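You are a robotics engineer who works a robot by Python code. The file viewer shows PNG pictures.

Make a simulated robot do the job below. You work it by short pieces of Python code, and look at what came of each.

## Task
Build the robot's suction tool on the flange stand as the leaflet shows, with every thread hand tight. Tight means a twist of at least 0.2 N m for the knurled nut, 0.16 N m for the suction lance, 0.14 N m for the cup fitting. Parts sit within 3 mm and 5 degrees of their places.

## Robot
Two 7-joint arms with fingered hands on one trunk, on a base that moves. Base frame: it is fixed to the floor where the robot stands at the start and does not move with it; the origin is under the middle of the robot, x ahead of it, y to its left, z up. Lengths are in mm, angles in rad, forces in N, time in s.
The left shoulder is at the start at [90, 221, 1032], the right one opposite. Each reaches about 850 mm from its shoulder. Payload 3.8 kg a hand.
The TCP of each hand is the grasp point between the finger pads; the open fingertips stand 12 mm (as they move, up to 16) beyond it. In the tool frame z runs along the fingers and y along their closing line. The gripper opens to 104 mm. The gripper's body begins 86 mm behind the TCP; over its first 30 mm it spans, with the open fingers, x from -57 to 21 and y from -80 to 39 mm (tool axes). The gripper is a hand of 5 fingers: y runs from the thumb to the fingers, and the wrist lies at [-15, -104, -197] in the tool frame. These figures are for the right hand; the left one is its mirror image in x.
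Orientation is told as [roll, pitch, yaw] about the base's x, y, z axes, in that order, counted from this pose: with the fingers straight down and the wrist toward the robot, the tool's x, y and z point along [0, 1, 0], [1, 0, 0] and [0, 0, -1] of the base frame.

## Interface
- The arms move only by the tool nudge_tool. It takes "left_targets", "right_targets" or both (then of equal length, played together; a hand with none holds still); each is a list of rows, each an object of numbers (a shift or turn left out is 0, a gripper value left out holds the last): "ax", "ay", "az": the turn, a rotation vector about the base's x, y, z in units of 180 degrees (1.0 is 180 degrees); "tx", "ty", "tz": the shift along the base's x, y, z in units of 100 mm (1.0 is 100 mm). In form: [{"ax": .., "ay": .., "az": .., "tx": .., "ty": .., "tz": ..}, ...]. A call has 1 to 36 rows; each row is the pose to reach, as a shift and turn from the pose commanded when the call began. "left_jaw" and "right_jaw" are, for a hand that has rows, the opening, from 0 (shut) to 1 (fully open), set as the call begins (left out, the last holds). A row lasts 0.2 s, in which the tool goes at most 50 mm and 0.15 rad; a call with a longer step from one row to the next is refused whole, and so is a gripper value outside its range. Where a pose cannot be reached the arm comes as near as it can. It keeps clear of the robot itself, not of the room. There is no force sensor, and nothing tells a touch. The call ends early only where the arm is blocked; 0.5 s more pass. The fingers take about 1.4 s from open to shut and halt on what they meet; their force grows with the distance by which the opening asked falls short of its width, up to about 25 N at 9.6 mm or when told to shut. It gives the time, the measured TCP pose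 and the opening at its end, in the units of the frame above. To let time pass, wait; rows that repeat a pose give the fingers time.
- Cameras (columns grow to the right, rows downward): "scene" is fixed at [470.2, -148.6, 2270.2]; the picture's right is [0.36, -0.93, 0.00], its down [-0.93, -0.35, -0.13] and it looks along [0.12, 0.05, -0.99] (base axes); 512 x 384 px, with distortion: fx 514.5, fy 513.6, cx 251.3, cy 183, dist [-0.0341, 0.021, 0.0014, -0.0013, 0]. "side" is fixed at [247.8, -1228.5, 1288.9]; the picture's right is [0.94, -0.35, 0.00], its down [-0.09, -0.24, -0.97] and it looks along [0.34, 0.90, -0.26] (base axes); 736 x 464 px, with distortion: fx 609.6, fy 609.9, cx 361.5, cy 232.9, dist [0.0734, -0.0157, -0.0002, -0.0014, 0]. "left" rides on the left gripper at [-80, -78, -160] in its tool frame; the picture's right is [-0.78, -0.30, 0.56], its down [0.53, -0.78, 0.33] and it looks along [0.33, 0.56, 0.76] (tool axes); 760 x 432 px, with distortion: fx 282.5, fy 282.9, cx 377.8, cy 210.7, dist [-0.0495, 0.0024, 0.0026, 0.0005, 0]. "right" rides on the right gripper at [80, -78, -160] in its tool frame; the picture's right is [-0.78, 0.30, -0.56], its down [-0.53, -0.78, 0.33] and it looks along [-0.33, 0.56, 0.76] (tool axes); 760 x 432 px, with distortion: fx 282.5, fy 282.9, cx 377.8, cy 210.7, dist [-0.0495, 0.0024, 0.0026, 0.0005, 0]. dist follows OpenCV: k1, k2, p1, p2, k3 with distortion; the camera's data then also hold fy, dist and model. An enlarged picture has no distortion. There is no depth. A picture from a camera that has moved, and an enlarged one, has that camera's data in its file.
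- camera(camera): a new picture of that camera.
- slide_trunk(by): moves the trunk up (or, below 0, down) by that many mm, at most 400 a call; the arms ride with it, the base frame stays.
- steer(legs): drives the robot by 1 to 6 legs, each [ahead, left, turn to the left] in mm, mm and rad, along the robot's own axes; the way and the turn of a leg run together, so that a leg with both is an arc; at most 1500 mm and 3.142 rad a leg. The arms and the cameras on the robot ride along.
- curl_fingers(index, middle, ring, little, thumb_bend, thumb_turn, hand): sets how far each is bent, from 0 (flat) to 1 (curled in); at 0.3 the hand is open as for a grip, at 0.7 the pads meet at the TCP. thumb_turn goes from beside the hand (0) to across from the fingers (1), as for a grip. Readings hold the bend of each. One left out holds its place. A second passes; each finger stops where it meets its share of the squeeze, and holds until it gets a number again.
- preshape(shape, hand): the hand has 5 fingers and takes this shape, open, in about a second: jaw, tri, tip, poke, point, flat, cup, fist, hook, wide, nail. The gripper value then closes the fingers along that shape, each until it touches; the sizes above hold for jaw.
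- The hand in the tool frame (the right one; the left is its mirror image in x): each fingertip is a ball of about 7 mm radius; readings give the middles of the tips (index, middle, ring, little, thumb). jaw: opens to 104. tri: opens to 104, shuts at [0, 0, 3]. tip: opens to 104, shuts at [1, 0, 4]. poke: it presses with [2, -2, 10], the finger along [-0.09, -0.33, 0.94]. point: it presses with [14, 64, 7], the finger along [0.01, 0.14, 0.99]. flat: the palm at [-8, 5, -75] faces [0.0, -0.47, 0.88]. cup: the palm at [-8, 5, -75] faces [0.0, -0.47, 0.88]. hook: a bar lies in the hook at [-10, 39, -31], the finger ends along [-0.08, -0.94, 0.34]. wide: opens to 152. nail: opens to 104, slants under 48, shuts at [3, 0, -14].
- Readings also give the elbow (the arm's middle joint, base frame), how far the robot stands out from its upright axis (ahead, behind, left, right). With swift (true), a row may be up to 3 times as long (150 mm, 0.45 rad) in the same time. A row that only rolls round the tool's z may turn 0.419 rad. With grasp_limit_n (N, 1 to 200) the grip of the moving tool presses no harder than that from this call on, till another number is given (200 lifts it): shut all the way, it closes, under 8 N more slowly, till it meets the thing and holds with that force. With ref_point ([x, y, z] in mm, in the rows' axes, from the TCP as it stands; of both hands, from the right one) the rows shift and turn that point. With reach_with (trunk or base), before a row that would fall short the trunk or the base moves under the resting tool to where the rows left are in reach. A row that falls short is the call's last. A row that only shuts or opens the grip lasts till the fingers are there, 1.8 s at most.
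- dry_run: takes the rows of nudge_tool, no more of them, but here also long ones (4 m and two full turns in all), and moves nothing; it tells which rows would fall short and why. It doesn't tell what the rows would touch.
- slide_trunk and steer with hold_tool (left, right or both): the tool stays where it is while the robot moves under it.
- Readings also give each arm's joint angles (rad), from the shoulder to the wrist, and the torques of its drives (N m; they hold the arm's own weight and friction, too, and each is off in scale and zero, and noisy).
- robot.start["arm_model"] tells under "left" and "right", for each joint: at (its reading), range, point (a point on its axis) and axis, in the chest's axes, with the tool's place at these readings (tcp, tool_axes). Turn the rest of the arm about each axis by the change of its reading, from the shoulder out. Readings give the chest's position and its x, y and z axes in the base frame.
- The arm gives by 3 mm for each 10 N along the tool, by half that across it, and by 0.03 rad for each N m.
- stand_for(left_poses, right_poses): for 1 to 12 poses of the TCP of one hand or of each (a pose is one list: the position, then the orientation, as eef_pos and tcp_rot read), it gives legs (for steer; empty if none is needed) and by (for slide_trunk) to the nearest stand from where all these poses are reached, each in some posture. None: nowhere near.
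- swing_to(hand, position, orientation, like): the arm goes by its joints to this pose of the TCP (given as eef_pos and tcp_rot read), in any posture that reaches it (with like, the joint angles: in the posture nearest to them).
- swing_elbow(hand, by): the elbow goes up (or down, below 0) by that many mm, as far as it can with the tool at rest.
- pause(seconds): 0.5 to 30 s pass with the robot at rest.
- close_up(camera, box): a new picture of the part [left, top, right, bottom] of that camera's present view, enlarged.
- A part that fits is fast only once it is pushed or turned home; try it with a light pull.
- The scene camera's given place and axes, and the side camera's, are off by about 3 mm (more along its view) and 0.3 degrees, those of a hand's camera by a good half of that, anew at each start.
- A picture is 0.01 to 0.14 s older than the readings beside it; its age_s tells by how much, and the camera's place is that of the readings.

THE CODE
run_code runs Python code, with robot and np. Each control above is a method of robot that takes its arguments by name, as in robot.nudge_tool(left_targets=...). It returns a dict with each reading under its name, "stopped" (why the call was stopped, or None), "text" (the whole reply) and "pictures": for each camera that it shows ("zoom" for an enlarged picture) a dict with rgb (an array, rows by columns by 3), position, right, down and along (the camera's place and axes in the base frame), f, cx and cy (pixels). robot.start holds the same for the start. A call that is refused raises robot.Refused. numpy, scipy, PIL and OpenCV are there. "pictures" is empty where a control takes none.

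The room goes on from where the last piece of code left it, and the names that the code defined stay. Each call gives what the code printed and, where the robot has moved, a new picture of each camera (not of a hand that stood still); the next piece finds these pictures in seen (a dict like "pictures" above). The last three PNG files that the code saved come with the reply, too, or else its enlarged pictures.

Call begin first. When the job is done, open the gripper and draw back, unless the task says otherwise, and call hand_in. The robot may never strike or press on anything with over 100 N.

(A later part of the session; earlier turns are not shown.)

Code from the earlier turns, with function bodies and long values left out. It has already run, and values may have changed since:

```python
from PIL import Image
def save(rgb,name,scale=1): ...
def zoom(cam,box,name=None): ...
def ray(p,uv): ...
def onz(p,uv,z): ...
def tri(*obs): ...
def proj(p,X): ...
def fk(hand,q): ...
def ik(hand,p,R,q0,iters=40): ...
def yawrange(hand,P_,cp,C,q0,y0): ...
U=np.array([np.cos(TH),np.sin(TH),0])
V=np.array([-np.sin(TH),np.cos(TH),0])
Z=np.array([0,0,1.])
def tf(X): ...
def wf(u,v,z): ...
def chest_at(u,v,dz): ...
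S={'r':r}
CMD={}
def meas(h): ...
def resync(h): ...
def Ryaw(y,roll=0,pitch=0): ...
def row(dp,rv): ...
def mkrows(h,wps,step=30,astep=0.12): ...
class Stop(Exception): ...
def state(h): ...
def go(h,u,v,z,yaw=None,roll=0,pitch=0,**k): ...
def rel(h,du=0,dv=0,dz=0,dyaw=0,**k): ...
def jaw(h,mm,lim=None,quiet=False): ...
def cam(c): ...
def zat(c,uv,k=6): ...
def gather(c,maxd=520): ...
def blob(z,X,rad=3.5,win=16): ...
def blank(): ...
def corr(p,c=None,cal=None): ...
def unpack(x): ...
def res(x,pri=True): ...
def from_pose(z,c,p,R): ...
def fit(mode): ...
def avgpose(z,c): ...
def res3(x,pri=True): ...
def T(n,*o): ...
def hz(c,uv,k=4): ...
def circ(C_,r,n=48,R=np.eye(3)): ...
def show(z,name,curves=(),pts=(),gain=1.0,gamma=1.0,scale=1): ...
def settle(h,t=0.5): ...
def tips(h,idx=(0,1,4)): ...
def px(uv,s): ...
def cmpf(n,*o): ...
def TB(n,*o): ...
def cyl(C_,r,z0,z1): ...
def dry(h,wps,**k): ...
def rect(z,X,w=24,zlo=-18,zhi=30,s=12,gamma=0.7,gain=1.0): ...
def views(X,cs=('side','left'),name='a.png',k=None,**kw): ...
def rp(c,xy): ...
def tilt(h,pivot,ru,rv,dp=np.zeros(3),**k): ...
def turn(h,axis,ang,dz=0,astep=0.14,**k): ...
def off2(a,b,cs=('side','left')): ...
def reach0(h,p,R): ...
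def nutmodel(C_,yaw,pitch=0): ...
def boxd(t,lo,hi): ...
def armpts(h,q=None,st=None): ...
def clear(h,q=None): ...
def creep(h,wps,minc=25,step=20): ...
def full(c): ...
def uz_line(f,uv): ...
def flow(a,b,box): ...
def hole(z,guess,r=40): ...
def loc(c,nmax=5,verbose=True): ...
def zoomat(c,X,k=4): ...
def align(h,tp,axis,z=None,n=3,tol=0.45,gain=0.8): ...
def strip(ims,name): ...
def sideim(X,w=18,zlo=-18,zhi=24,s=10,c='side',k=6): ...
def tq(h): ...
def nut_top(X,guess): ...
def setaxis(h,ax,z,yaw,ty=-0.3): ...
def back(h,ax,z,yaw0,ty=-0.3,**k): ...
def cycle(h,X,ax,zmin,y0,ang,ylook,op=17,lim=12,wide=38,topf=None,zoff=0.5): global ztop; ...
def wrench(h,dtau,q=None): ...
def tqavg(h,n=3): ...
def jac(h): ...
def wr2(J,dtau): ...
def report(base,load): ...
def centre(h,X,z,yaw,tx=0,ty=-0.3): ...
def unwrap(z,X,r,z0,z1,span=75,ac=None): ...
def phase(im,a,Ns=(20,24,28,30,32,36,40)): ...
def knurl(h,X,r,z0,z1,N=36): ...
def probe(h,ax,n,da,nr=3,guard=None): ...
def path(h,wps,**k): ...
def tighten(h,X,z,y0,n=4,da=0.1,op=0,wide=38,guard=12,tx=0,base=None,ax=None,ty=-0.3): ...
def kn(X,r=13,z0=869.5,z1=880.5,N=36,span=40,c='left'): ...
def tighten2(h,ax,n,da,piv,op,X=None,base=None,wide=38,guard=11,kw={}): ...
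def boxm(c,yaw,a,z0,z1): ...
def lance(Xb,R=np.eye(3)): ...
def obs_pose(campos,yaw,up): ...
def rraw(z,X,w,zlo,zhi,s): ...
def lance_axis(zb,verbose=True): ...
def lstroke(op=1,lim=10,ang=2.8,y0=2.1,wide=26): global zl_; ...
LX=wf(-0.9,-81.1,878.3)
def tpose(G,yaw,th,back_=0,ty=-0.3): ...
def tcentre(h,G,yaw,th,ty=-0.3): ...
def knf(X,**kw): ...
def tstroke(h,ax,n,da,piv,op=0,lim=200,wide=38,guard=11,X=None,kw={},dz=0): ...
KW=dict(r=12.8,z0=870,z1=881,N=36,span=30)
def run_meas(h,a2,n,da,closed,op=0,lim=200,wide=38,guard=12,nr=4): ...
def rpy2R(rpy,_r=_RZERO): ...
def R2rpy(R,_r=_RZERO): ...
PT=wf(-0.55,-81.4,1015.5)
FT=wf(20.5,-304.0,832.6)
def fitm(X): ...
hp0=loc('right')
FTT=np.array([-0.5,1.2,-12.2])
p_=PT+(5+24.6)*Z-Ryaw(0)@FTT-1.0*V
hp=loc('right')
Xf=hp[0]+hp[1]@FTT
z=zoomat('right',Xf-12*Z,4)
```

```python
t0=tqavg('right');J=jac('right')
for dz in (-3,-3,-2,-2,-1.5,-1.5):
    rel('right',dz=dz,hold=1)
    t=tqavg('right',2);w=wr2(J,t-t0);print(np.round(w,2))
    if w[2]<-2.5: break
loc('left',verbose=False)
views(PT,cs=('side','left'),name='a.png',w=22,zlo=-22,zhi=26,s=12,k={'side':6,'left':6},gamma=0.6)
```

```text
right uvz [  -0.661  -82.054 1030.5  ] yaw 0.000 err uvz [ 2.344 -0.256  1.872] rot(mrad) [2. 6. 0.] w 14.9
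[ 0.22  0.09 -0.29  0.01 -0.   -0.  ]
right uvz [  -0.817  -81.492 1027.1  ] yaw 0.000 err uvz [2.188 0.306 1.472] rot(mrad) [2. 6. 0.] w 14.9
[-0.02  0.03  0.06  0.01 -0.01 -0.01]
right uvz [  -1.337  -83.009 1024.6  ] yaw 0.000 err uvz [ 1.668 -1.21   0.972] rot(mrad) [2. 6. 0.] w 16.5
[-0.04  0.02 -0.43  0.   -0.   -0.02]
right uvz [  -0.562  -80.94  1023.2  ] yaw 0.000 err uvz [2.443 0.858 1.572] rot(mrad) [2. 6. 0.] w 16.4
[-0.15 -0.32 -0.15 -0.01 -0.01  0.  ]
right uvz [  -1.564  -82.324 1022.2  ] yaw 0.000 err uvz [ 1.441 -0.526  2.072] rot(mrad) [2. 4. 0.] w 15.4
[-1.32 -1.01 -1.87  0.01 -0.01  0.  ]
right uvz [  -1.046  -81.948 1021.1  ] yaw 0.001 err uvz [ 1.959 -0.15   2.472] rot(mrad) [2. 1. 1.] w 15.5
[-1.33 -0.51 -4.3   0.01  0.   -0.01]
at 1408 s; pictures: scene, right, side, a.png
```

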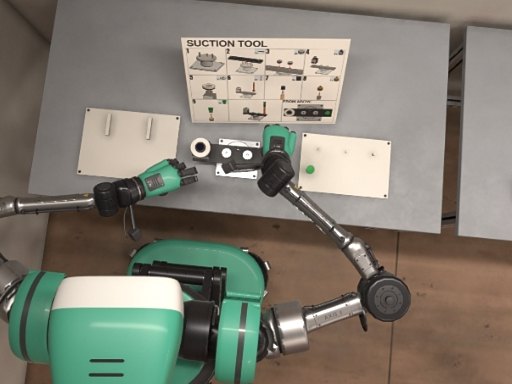

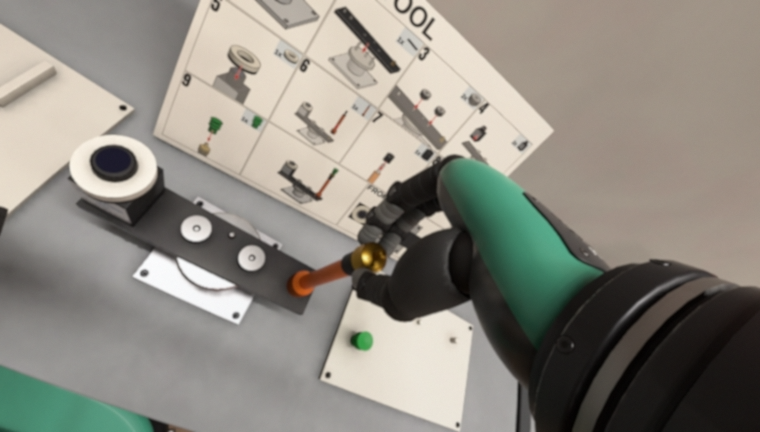

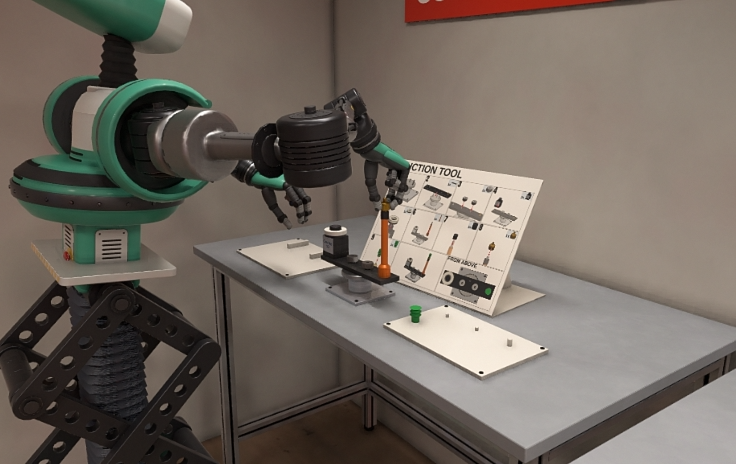

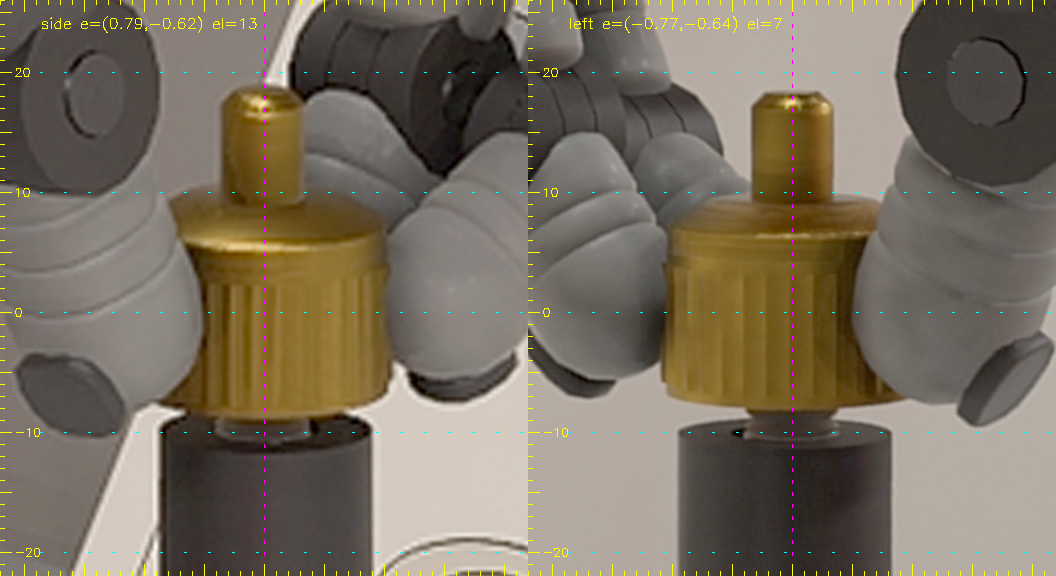

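```python
def fit_top(zg):
    out=[]
    for c in('side','left'):
        z=zoomat(c,np.array([PT[0],PT[1],zg-5]),6)
        im,xs,ys,e,tn=rraw(z,np.array([PT[0],PT[1],zg]),8,-6,5,12)
        y=(im[...,1]-im[...,2])/(im[...,1]+15)
        prof=y[:,abs(xs)<1.6].mean(1);m=prof>0.33
        if not m.any(): out.append(np.nan);continue
        i=np.argmax(m);yy=ys[i] if i==0 else ys[i]+(prof[i]-0.33)/(prof[i]-prof[i-1])/12
        out.append(zg+yy-tn*2.5)
    return np.array(out)
print(fit_top(1033.7))
rel('right',dz=1,quiet=True)
hp=loc('right');AXF=PT+(CMD['right'][0]-hp[0])*[1,1,0];print(tf(AXF))
turn('right',AXF,-0.9,dz=-0.2,hold=1)
print(S['r']['right_joint angles'],S['r']['right_fingertips'])
jaw('right',32)
loc('left',verbose=False);print(fit_top(1033.7))
views(PT,cs=('side','left'),name='a.png',w=22,zlo=-22,zhi=26,s=12,k={'side':6,'left':6},gamma=0.6)
```

```text
[1033.596 1033.478]
loc right ['sNR', 'sNL', 'rNL', 'lFR'] rms 0.03 tcp [  -1.058  -80.676 1020.661] vs cmd [1.947 1.123 1.033]
[  -2.497  -82.523 1015.5  ]
right uvz [  -1.273  -81.263 1021.1  ] yaw -0.904 err uvz [0.972 0.411 1.672] rot(mrad) [-0.  4. -4.] w 15.4
[1.855, 0.956, -1.599, 2.087, 1.11, -1.885, 1.925] [[7.8, 14.9, 4.1], [-8.4, 14.3, 3.7], [-24.6, -4.5, -65.7], [-37.0, -6.0, -71.0], [-1.0, -14.5, 3.0]]
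right uvz [  -2.461  -83.323 1020.8  ] yaw -0.904 err uvz [-0.215 -1.648  1.372] rot(mrad) [-2.  6. -4.] w 31.0 [[8.3, 22.9, 3.6], [-9.3, 23.5, 4.2], [-25.3, -6.8, -56.1], [-36.9, -7.3, -65.3], [-1.5, -24.1, 3.8]]
[1033.486      nan]
at 1412 s; pictures: scene, right, side, a.png
```

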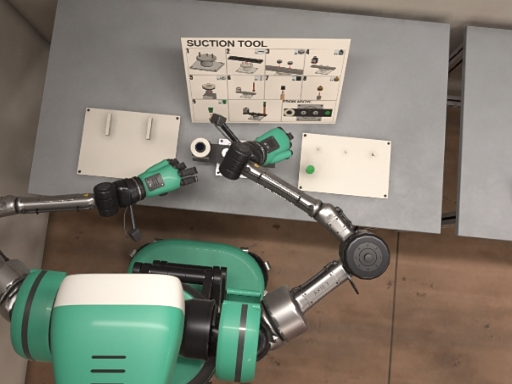

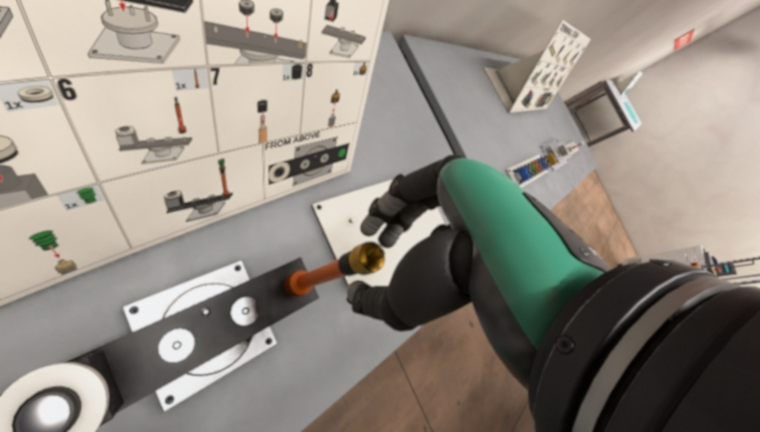

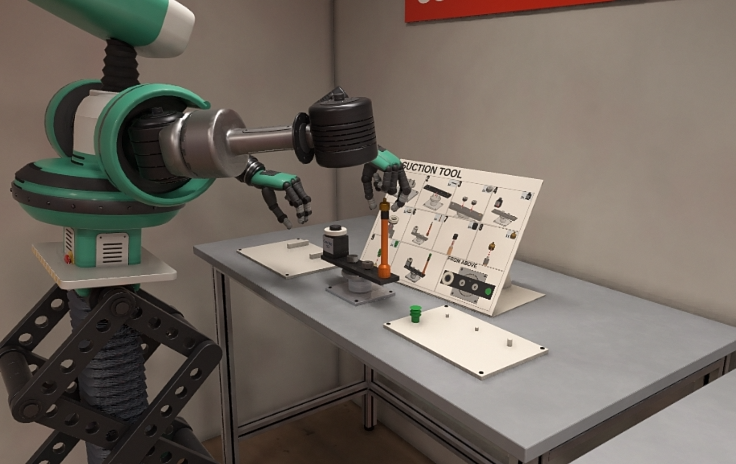

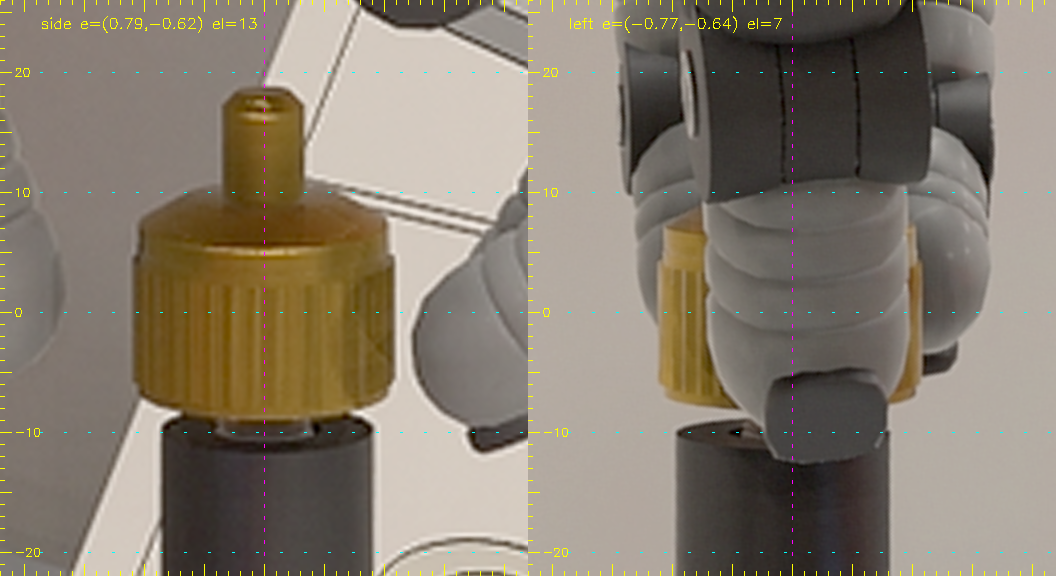

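```python
zf_=1033.49
AXF=PT-1.1*U-1.0*V
def fstroke(op=9,lim=10,ang=2.8,y0=2.1,wide=32):
    global zf_
    back('right',AXF,zf_-15,y0,ty=-0.5,quiet=True)
    jaw('right',op,lim=lim,quiet=True)
    turn('right',AXF,-ang,dz=-ang/(2*np.pi)*1.0,hold=1,quiet=True)
    s1=state('right');f=[S['r']['right_fingertips'][k] for k in(0,1,4)];t=tq('right')[4:]
    jaw('right',wide,quiet=True)
    zz=fit_top(zf_-0.4);d=zz[0]-zf_;zf_=zz[0];print('top',zz.round(2),'d',round(d,2),'|',s1,t,f)
    return d
for i in range(3):
    d=fstroke()
    if d>-0.2: break
print(S['r']['right_joint angles'])
views(PT,cs=('side','left'),name='a.png',w=22,zlo=-22,zhi=26,s=12,k={'side':6,'left':6},gamma=0.6)
```

```text
top [1032.89     nan] d -0.6 | right uvz [  -0.598  -81.449 1020.5  ] yaw -0.702 err uvz [1.434 0.629 2.456] rot(mrad) [ 7.  1. -2.] w 17.0 [-0.92 -0.42 -0.07] [[9.4, 14.5, 3.0], [-8.6, 13.7, 2.7], [0.2, -15.5, 2.8]]
top [1032.44     nan] d -0.44 | right uvz [  -2.062  -80.736 1017.4  ] yaw -0.701 err uvz [-0.029  1.342 -0.041] rot(mrad) [ 4.  3. -1.] w 17.9 [-1.19 -0.68 -0.05] [[9.8, 14.5, 2.6], [-9.9, 14.4, 2.7], [1.1, -15.0, 1.9]]
top [1031.72     nan] d -0.73 | right uvz [  -0.649  -80.501 1018.6  ] yaw -0.706 err uvz [1.383 1.576 1.603] rot(mrad) [ 4. -2. -6.] w 16.4 [-0.83 -0.98 -0.05] [[8.2, 14.4, 3.8], [-9.0, 14.1, 3.5], [0.6, -14.4, 3.6]]
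[1.897, 1.038, -1.648, 2.152, 1.082, -1.737, 1.751]
at 1448 s; pictures: scene, right, side, a.png
```

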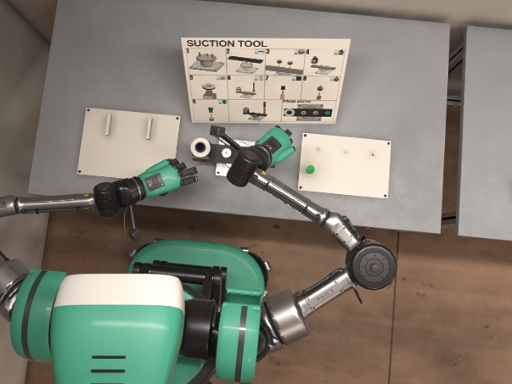

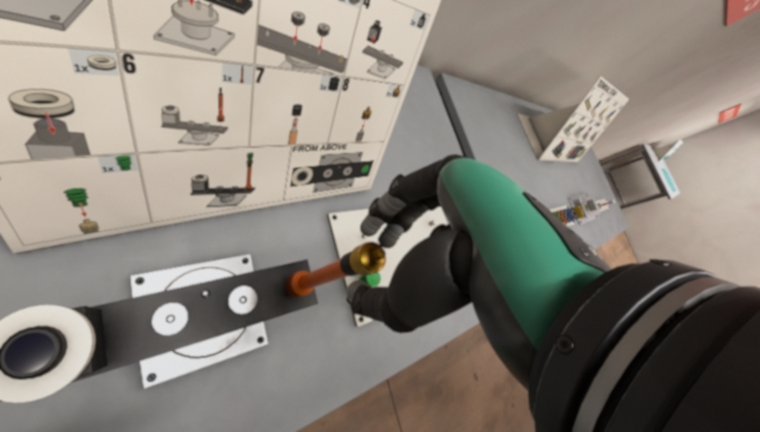

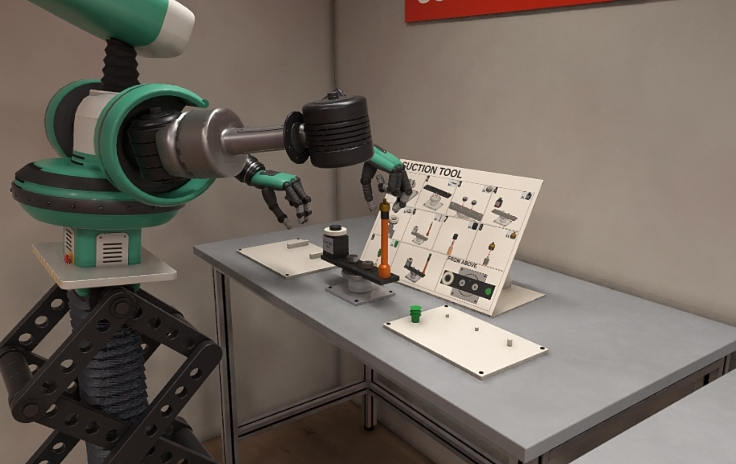

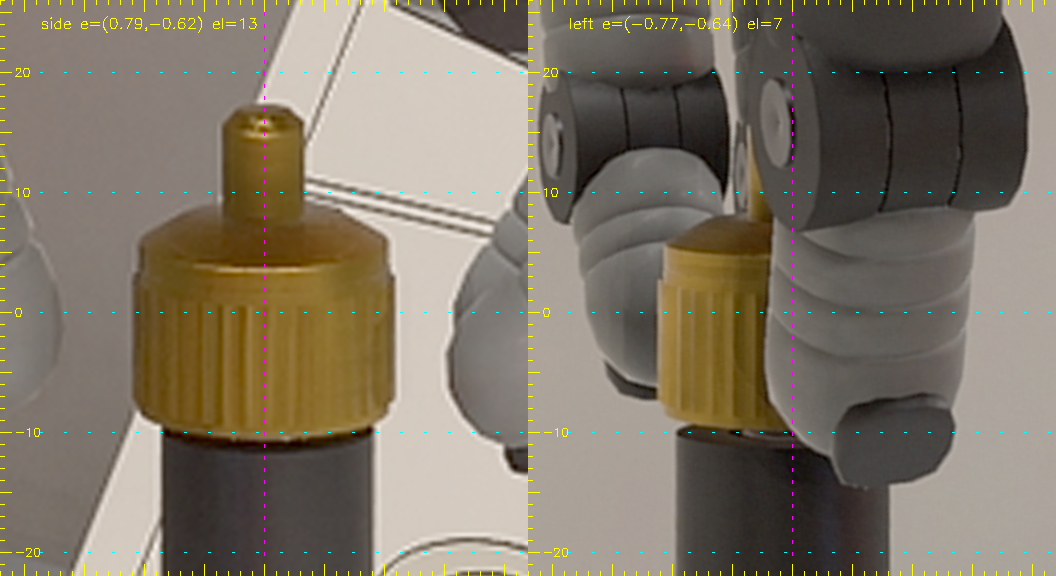

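```python
for i in range(5):
    d=fstroke()
    if d>-0.22: break
print(S['r']['right_joint angles'])
loc('left',verbose=False)
views(PT,cs=('side','left'),name='a.png',w=22,zlo=-30,zhi=20,s=12,k={'side':6,'left':6},gamma=0.6)
```

```text
top [1031.44     nan] d -0.27 | right uvz [  -2.886  -80.717 1016.9  ] yaw -0.703 err uvz [-0.854  1.361  0.629] rot(mrad) [ 1.  3. -3.] w 15.3 [-0.99 -0.46 -0.06] [[8.9, 14.9, 3.6], [-7.9, 14.3, 4.0], [0.9, -14.2, 2.9]]
top [1030.97     nan] d -0.47 | right uvz [  -0.712  -81.107 1017.8  ] yaw -0.702 err uvz [1.321 0.971 1.801] rot(mrad) [-0.  1. -2.] w 17.3 [-0.57 -0.53 -0.08] [[8.9, 13.6, 4.3], [-8.9, 13.9, 3.3], [-0.5, -14.9, 1.7]]
top [1030.37     nan] d -0.6 | right uvz [  -1.608  -82.105 1017.2  ] yaw -0.707 err uvz [ 0.425 -0.027  1.676] rot(mrad) [-0.  6. -7.] w 16.2 [-1.2  -0.69  0.02] [[8.9, 14.7, 3.8], [-8.4, 12.9, 4.1], [0.9, -14.5, 2.3]]
top [1029.99     nan] d -0.37 | right uvz [  -2.275  -82.648 1016.3  ] yaw -0.705 err uvz [-0.243 -0.57   1.379] rot(mrad) [ 5. -2. -5.] w 16.0 [-0.87  0.08  0.04] [[8.7, 15.4, 4.6], [-9.2, 12.8, 3.7], [-1.2, -14.5, 2.5]]
top [1030.01     nan] d 0.02 | right uvz [  -1.423  -81.43  1015.2  ] yaw -0.702 err uvz [0.61  0.648 0.652] rot(mrad) [ 7.  1. -2.] w 14.8 [-0.47 -0.12  0.03] [[9.0, 14.0, 4.7], [-8.7, 13.1, 3.5], [-1.9, -15.0, 2.4]]
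[1.943, 1.035, -1.716, 2.152, 1.094, -1.702, 1.768]
at 1508 s; pictures: scene, side, a.png
```

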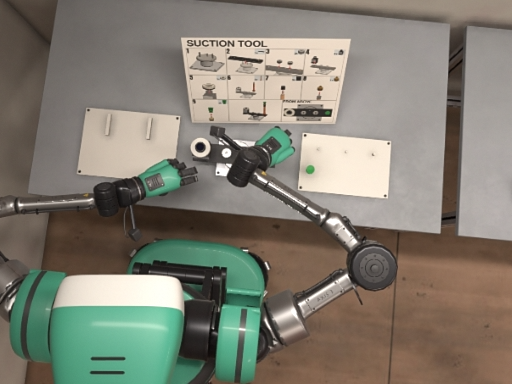

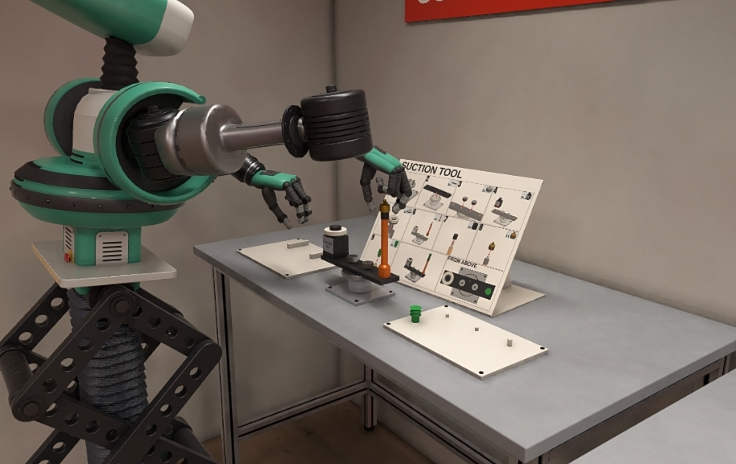

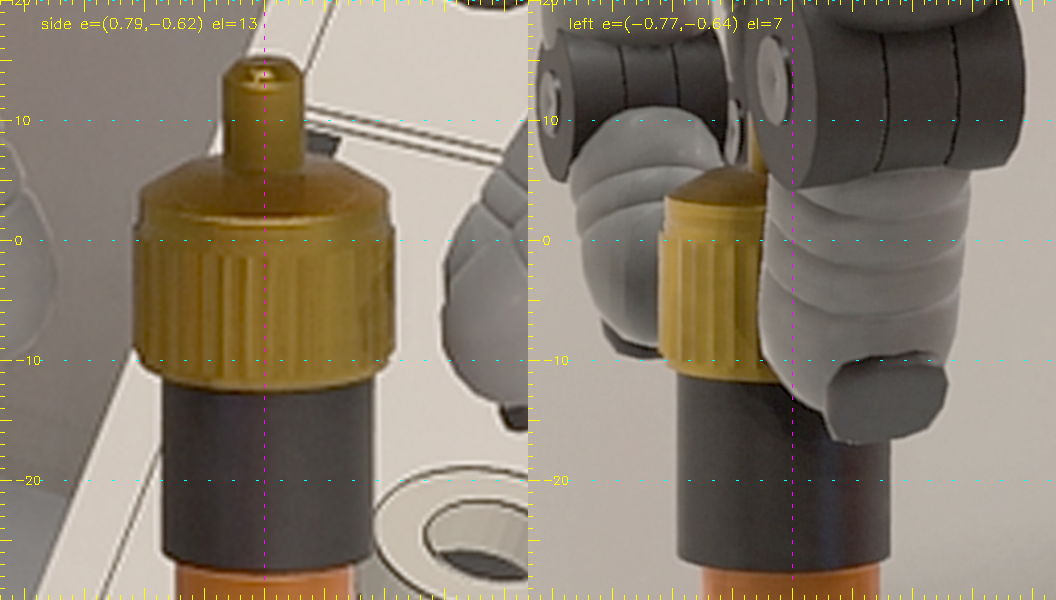

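```python
FX=wf(-0.55,-81.4,1011)
AX=centre('right',FX,1015.0,0.95,ty=-0.4)
loc('left',verbose=False)
z=zoomat('left',FX,6);im,a=unwrap(z,FX,10.8,1007,1015,span=50);print({k:(float(v[0]),float(v[1])) for k,v in phase(im,a,(24,26,28,30,32,34,36)).items()})
Image.fromarray((255*(im/255.)**0.5).astype(np.uint8)).save('b.png')
KF=dict(r=10.8,z0=1007,z1=1015,N=30,span=35)
print('lance',knf(LX,**KW)[0],'fit',knf(FX,**KF)[0])
a2=AX+CMD['right'][1]@np.array([0,-1.5,0])
FB=[run_meas('right',a2,5,0.1,False,wide=32)]
FL=[run_meas('right',a2,5,0.1,True,wide=32,guard=8)]
print('lance',knf(LX,**KW)[0],'fit',knf(FX,**KF)[0])
for b,l in zip(FB[-1],FL[-1]): print((l['t']-b['t']).round(2),wr2(l['J'],l['t']-b['t']).round(2),(l['err']-b['err']).round(1),l['ft'],l['w'])
views(PT,cs=('side','left'),name='a.png',w=22,zlo=-30,zhi=20,s=12,k={'side':6,'left':6},gamma=0.6)
```

```text
centred, left over [ 0.379  0.069 -0.056]
{24: (2.6, -3.6), 26: (3.0, -6.0), 28: (2.8, 5.0), 30: (2.9, 3.5), 32: (4.6, 2.2), 34: (6.0, 0.5), 36: (5.3, -1.1)}
lance (9.1, -4.9) fit (2.9, 4.0)
lance (9.3, -4.6) fit (2.6, -2.8)
[ 0.6   0.48  0.19 -0.12  0.07 -0.17  0.05] [-0.98 -1.26  1.42  0.    0.   -0.05] [-0.3  0.4  1.5] [[7.9, 13.0, 4.5], [-7.2, 13.8, 3.1], [-0.4, -14.5, 1.4]] 12.3
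[ 0.21  0.02  0.45  0.2   0.34 -0.08  0.13] [-1.74 -0.22  1.54  0.01  0.01 -0.09] [ 0.9 -0.4 -1.8] [[9.0, 12.8, 3.9], [-6.4, 13.9, 3.8], [-0.4, -14.5, 1.4]] 11.7
[ 0.1  -0.32  0.38  0.95  0.51  0.07  0.24] [-2.3   1.13  1.25  0.   -0.   -0.18] [ 0.  -0.2 -1. ] [[9.7, 14.4, 4.2], [-7.9, 12.2, 4.1], [0.4, -13.8, 2.6]] 12.0
[ 0.41 -0.04  0.76  0.01  0.02  0.31  0.22] [ 0.3   1.02  1.19  0.   -0.01 -0.22] [-0.8 -0.1 -1.6] [[9.9, 13.8, 2.6], [-8.5, 12.7, 3.1], [0.4, -13.8, 2.6]] 12.0
[ 0.75 -0.54  0.71  1.13  0.46  0.26  0.24] [-2.25  1.46  2.22 -0.01 -0.01 -0.18] [ 0.4 -1.  -0.6] [[8.9, 14.4, 3.7], [-9.0, 11.7, 3.9], [-1.2, -14.1, 2.7]] 12.1
at 1536 s; pictures: scene, right, side, b.png, a.png
```

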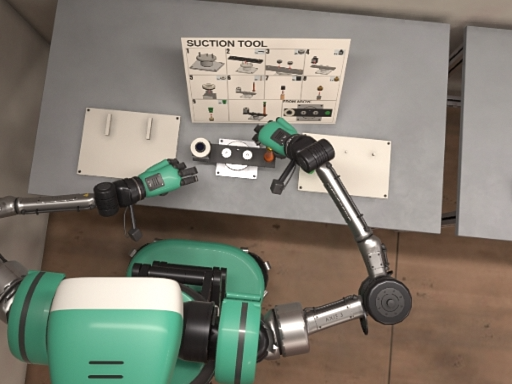

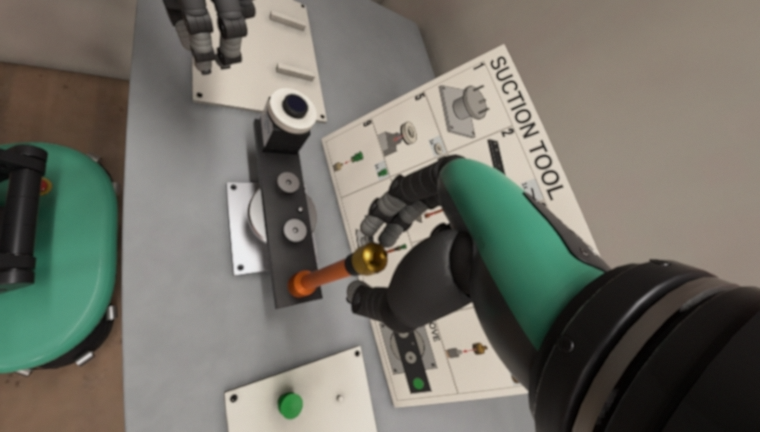

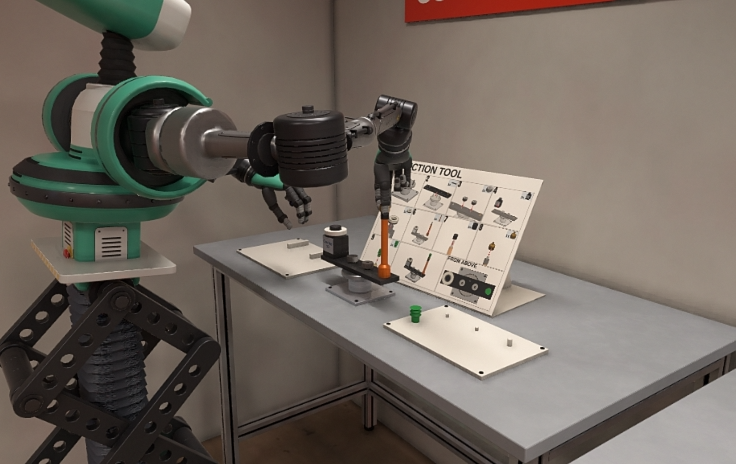

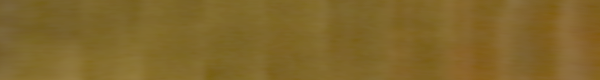

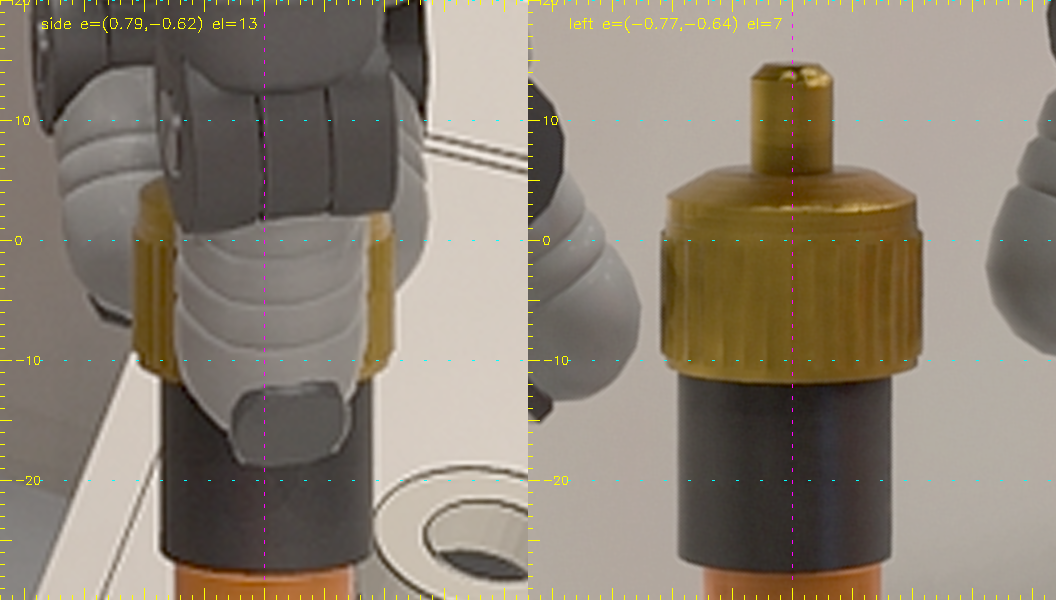

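```python
KF=dict(r=10.8,z0=1007,z1=1015,N=36,span=40)
ims=[];ph,im=knf(FX,**KF);ims.append(im);print(ph)
for rep in range(3):
    FL.append(run_meas('right',a2,5,0.1,True,wide=32,guard=8,nr=3))
    ph,im=knf(FX,**KF);ims.append(im)
    print('lance',knf(LX,**KW)[0],'fit',ph)
    for b,l in zip(FB[-1],FL[-1]): print((l['t']-b['t'])[4:].round(2),wr2(l['J'],l['t']-b['t']).round(2),l['ft'],l['w'])
im=np.vstack(ims).astype(float);im=np.clip((im-im.mean())*3+128,0,255).astype(np.uint8);Image.fromarray(im).save('a.png')
```

```text
(3.7, 3.1)
lance (9.2, -4.5) fit (5.3, -5.0)
[-0.87  0.26 -0.11] [ 3.65 -2.8   2.09 -0.   -0.   -0.05] [[10.1, 11.3, 4.2], [-8.7, 14.5, 4.0], [-0.6, -13.9, 2.1]] 12.3
[-0.63  0.07 -0.03] [ 2.19 -2.45  2.08 -0.01 -0.   -0.09] [[10.4, 11.1, 2.7], [-6.6, 14.8, 4.2], [-0.6, -13.9, 2.1]] 12.4
[-0.36 -0.2   0.03] [ 0.27 -2.71  2.07  0.   -0.01 -0.13] [[8.8, 12.0, 3.7], [-7.2, 14.0, 2.8], [-2.4, -14.4, 1.6]] 12.4
[-0.39 -0.03  0.09] [ 1.1  -1.6   1.36  0.01 -0.01 -0.19] [[10.0, 10.7, 3.9], [-8.7, 13.8, 3.5], [-1.1, -13.6, 1.4]] 12.5
[ 0.51 -0.12  0.17] [-2.74  0.55  0.33  0.   -0.01 -0.14] [[4.6, 15.2, 3.5], [-11.2, 10.2, 2.3], [0.0, -14.5, 1.3]] 12.4
lance (9.1, -4.7) fit (4.1, 4.9)
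[-0.3  -0.08 -0.04] [ 0.57 -2.21  1.68  0.01 -0.   -0.03] [[8.5, 11.7, 4.8], [-7.9, 14.4, 4.7], [0.3, -13.3, 1.6]] 12.4
[-0.54  0.07 -0.02] [ 1.82 -2.4   2.16  0.   -0.   -0.09] [[8.5, 11.7, 4.8], [-7.9, 14.4, 4.7], [-1.2, -13.7, 2.0]] 12.4
[-0.97  0.28 -0.03] [ 4.21 -2.64  2.42  0.01  0.01 -0.14] [[8.6, 11.5, 2.8], [-8.4, 14.5, 3.7], [-1.8, -13.9, 2.5]] 12.6
[-1.16 -0.06  0.02] [ 4.17 -3.65  1.81  0.   -0.01 -0.25] [[7.8, 11.1, 4.0], [-11.4, 13.6, 3.9], [-2.0, -14.3, 2.4]] 12.1
[ 0.04 -0.22  0.05] [-0.9  -0.81  0.31 -0.   -0.   -0.09] [[11.7, 12.1, 4.5], [-8.1, 11.8, 3.6], [0.7, -14.3, 1.8]] 12.5
lance (9.1, -5.0) fit (4.4, 4.2)
[-0.44  0.32 -0.07] [ 2.14 -1.28  2.27 -0.   -0.01 -0.  ] [[8.4, 13.6, 4.3], [-9.3, 14.5, 4.4], [1.1, -13.5, 1.6]] 12.6
[-0.68  0.59 -0.03] [ 3.79 -0.88  2.61  0.   -0.   -0.07] [[10.2, 12.5, 2.2], [-10.2, 14.3, 3.3], [-0.9, -13.0, 1.8]] 12.8
[-0.83  0.74 -0.01] [ 4.47 -1.14  4.38  0.01  0.01 -0.1 ] [[10.0, 11.7, 3.1], [-10.2, 14.3, 3.3], [-2.4, -13.1, 2.4]] 12.7
[-0.64 -0.03  0.02] [ 1.96 -2.37  2.14 -0.01 -0.   -0.15] [[10.0, 11.7, 3.1], [-6.8, 14.3, 4.0], [-2.4, -14.5, 1.8]] 12.9
[-0.12  0.18  0.1 ] [ 0.32  0.    1.92 -0.01 -0.   -0.12] [[7.8, 12.8, 4.0], [-10.0, 10.8, 2.8], [-2.4, -14.5, 1.8]] 12.1
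at 1574 s; pictures: scene, side, a.png
```

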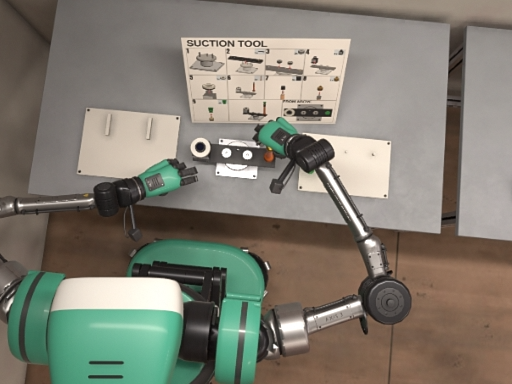

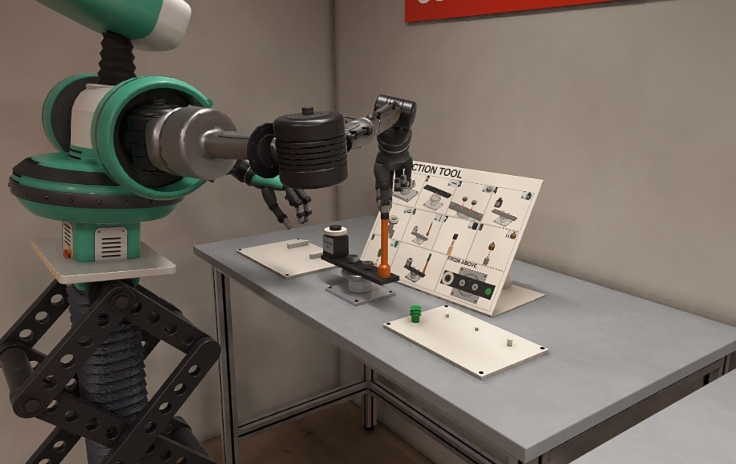

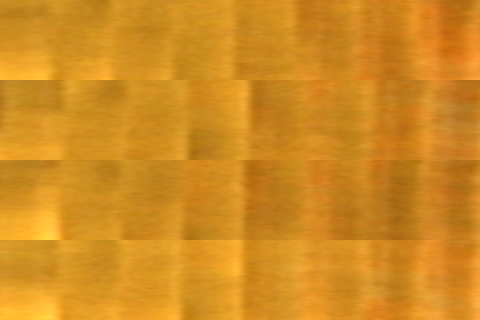

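```python
def cstroke(h,X,z,yaw,ang,piv,astep=0.14,op=0,lim=200,wide=32,tx=0,ty=-0.4):
    AX=centre(h,X,z,yaw,tx=tx,ty=ty);a2=AX+CMD[h][1]@np.array([0,-piv,0])
    jaw(h,op,lim=lim,quiet=True);ta=tq(h)
    try:
        turn(h,a2,-ang,astep=astep,quiet=True)
        print('  end',state(h),[S['r'][h+'_fingertips'][j] for j in(0,1,4)],(tq(h)-ta)[4:].round(2))
    except Stop:
        jaw(h,wide,quiet=True);S['r']=robot.pause(seconds=0.8);resync(h);raise
    jaw(h,wide,quiet=True);turn(h,a2,ang,quiet=True)
ims=[];ph,im=knf(FX,**KF);ims.append(im);print(ph)
for ang,piv in((0.45,1.0),(0.55,1.0),(0.55,0.0)):
    cstroke('right',FX,1015,0.95,ang,piv)
    ph,im=knf(FX,**KF);ims.append(im);print('lance',knf(LX,**KW)[0],'fit',ph)
im=np.vstack(ims).astype(float);im=np.clip((im-im.mean())*3+128,0,255).astype(np.uint8);Image.fromarray(im).save('a.png')
```

```text
(4.4, 4.2)
centred, left over [-0.867 -0.646  0.466]
  end right uvz [   1.312  -82.803 1014.8  ] yaw 0.494 err uvz [1.719 0.241 1.695] rot(mrad) [ 4.  2. -6.] w 12.6 [[9.9, 13.2, 4.5], [-7.8, 12.1, 3.0], [-1.3, -14.6, 2.2]] [-0.5   0.38  0.14]
lance (9.9, -5.0) fit (3.8, 4.8)
centred, left over [ 0.079 -0.333  0.166]
  end right uvz [  -1.678  -81.982 1016.   ] yaw 0.397 err uvz [-0.055  1.404  2.402] rot(mrad) [-4.  5. -3.] w 11.0 [[10.2, 11.1, 3.5], [-6.7, 13.3, 3.6], [-3.6, -15.1, 1.7]] [-0.94 -0.4  -0.06]
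lance (9.0, -4.9) fit (4.7, 3.7)
centred, left over [ 1.024  0.987 -0.322]
  end right uvz [   0.207  -87.581 1014.5  ] yaw 0.392 err uvz [ 2.56  -4.923  0.92 ] rot(mrad) [ 1.  3. -8.] w 12.3 [[8.8, 15.9, 3.2], [-8.7, 4.1, -0.3], [-4.8, -8.4, 0.1]] [0.54 1.17 0.26]
lance (8.6, -4.8) fit (4.5, 4.3)
at 1597 s; pictures: scene, side, a.png
```

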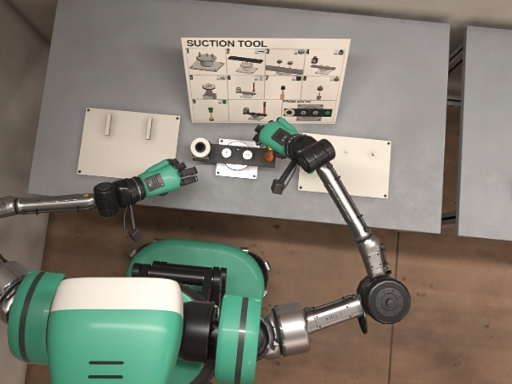

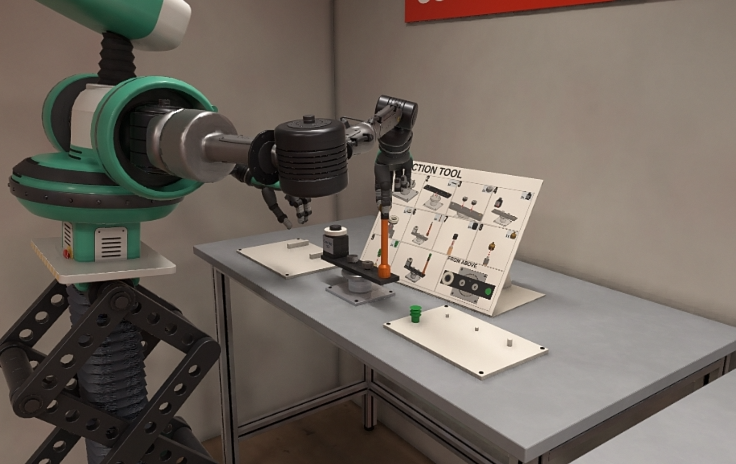

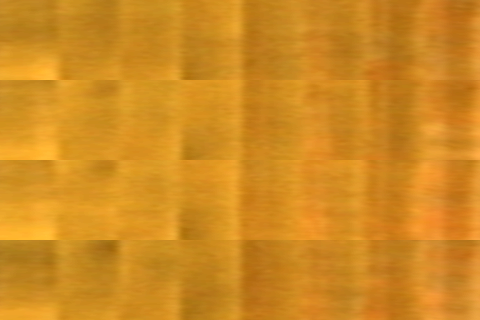

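```python
rel('right',dz=30,quiet=True)
S['r']=robot.preshape(shape='tip',hand='right');print(S['r']['right_fingertips'])
jaw('right',32)
AX=centre('right',FX,1045,0.95,tx=0,ty=0)
print(S['r']['right_fingertips'])
z=zoomat('left',FX+25*Z,3);show(z,'a.png',scale=1.5,gamma=0.7)
```

```text
[[-0.1, 57.1, 3.7], [-9.1, -3.1, -42.2], [-24.7, -7.0, -55.9], [-37.8, -8.4, -61.7], [0.1, -58.8, 2.4]]
right uvz [  -0.901  -84.062 1046.4  ] yaw 0.947 err uvz [ 0.952 -0.554  2.82 ] rot(mrad) [-4.  3. -3.] w 29.4 [[0.0, 22.2, 4.5], [-9.0, -4.1, -46.3], [-25.1, -7.2, -55.0], [-35.8, -7.5, -62.3], [0.0, -23.1, 3.2]]
centred, left over [0.489 0.012 0.51 ]
[[0.0, 22.2, 4.5], [-9.0, -4.1, -46.3], [-25.1, -7.2, -55.0], [-35.8, -7.5, -62.3], [-0.1, -23.7, 3.3]]
at 1603 s; pictures: scene, right, side, a.png
```

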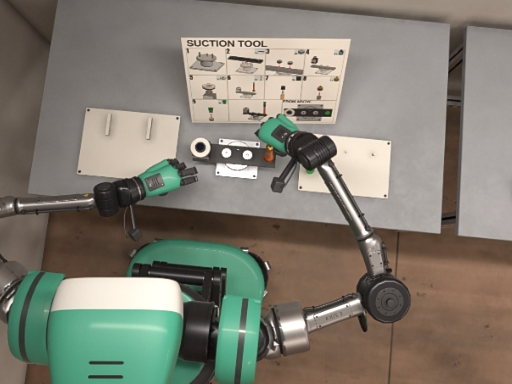

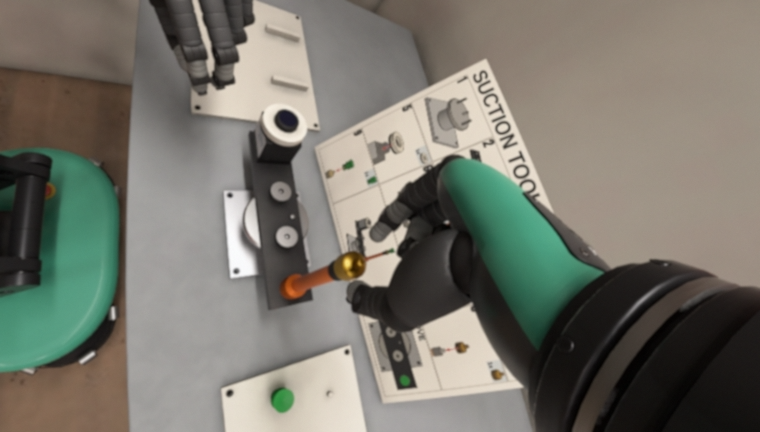

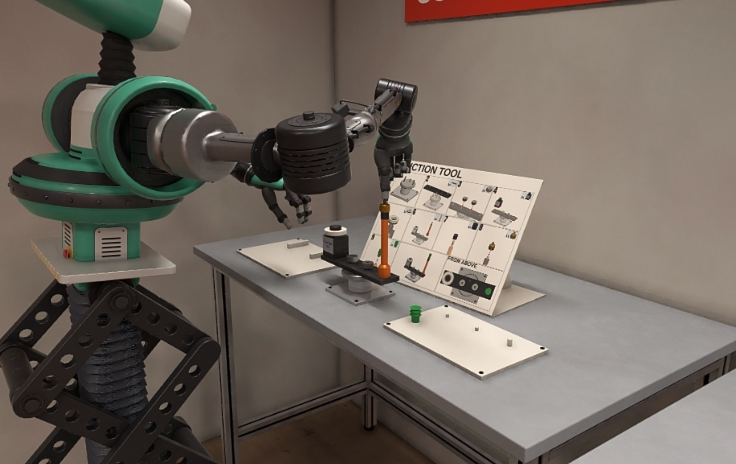

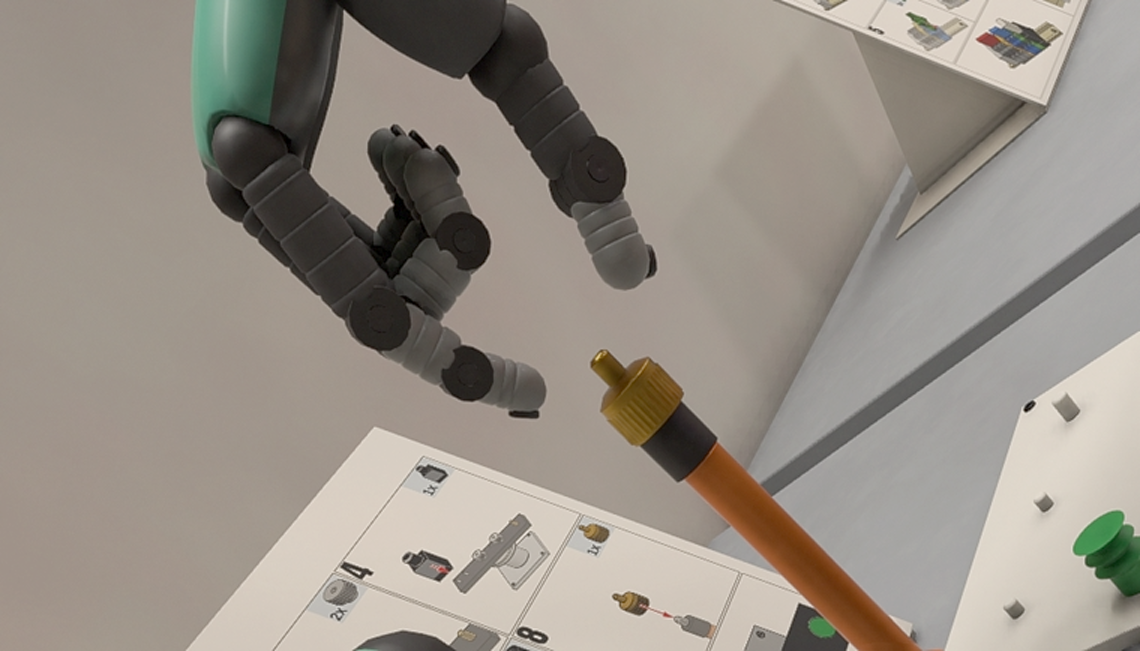

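```python
rel('right',dz=-28,step=10,quiet=True)
AX=centre('right',FX,1015.5,0.95,tx=0,ty=0.4)
ims=[];ph,im=knf(FX,**KF);ims.append(im);print(ph)
z=zoomat('left',FX+15*Z,4);show(z,'b.png',scale=1.5,gamma=0.7)
TBs=[run_meas('right',AX,5,0.08,False,wide=32)]
TLs=[run_meas('right',AX,5,0.08,True,wide=32,guard=11,nr=3)]
ph,im=knf(FX,**KF);ims.append(im);print('lance',knf(LX,**KW)[0],'fit',ph)
for b,l in zip(TBs[-1],TLs[-1]): print((l['t']-b['t'])[4:].round(2),wr2(l['J'],l['t']-b['t']).round(2),l['ft'],l['w'])
im=np.vstack(ims).astype(float);im=np.clip((im-im.mean())*3+128,0,255).astype(np.uint8);Image.fromarray(im).save('a.png')
```

```text
centred, left over [0.349 0.376 0.234]
(5.5, 3.8)
lance (8.9, -4.7) fit (4.6, 4.4)
[-0.7  -0.07 -0.06] [ 2.1  -3.11  1.05  0.   -0.01 -0.08] [[1.5, 13.5, 3.8], [-9.3, -2.3, -57.9], [0.7, -16.0, 1.7]] 14.5
[-0.95 -0.08 -0.14] [ 3.17 -3.44  0.67 -0.   -0.01 -0.04] [[1.5, 13.5, 3.8], [-7.9, -2.2, -58.8], [0.2, -14.6, 1.9]] 14.2
[-1.1  -0.13 -0.11] [ 3.87 -3.58  0.26 -0.   -0.   -0.1 ] [[1.5, 13.5, 3.8], [-7.9, -2.2, -58.8], [-1.4, -14.9, 2.2]] 13.9
[-1.3  -0.85 -0.19] [ 2.62 -7.24  1.2  -0.01 -0.01 -0.1 ] [[1.5, 13.5, 3.8], [-7.9, -2.2, -58.8], [-1.4, -14.9, 2.2]] 10.4
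at 1627 s; pictures: scene, right, side, b.png, a.png
```

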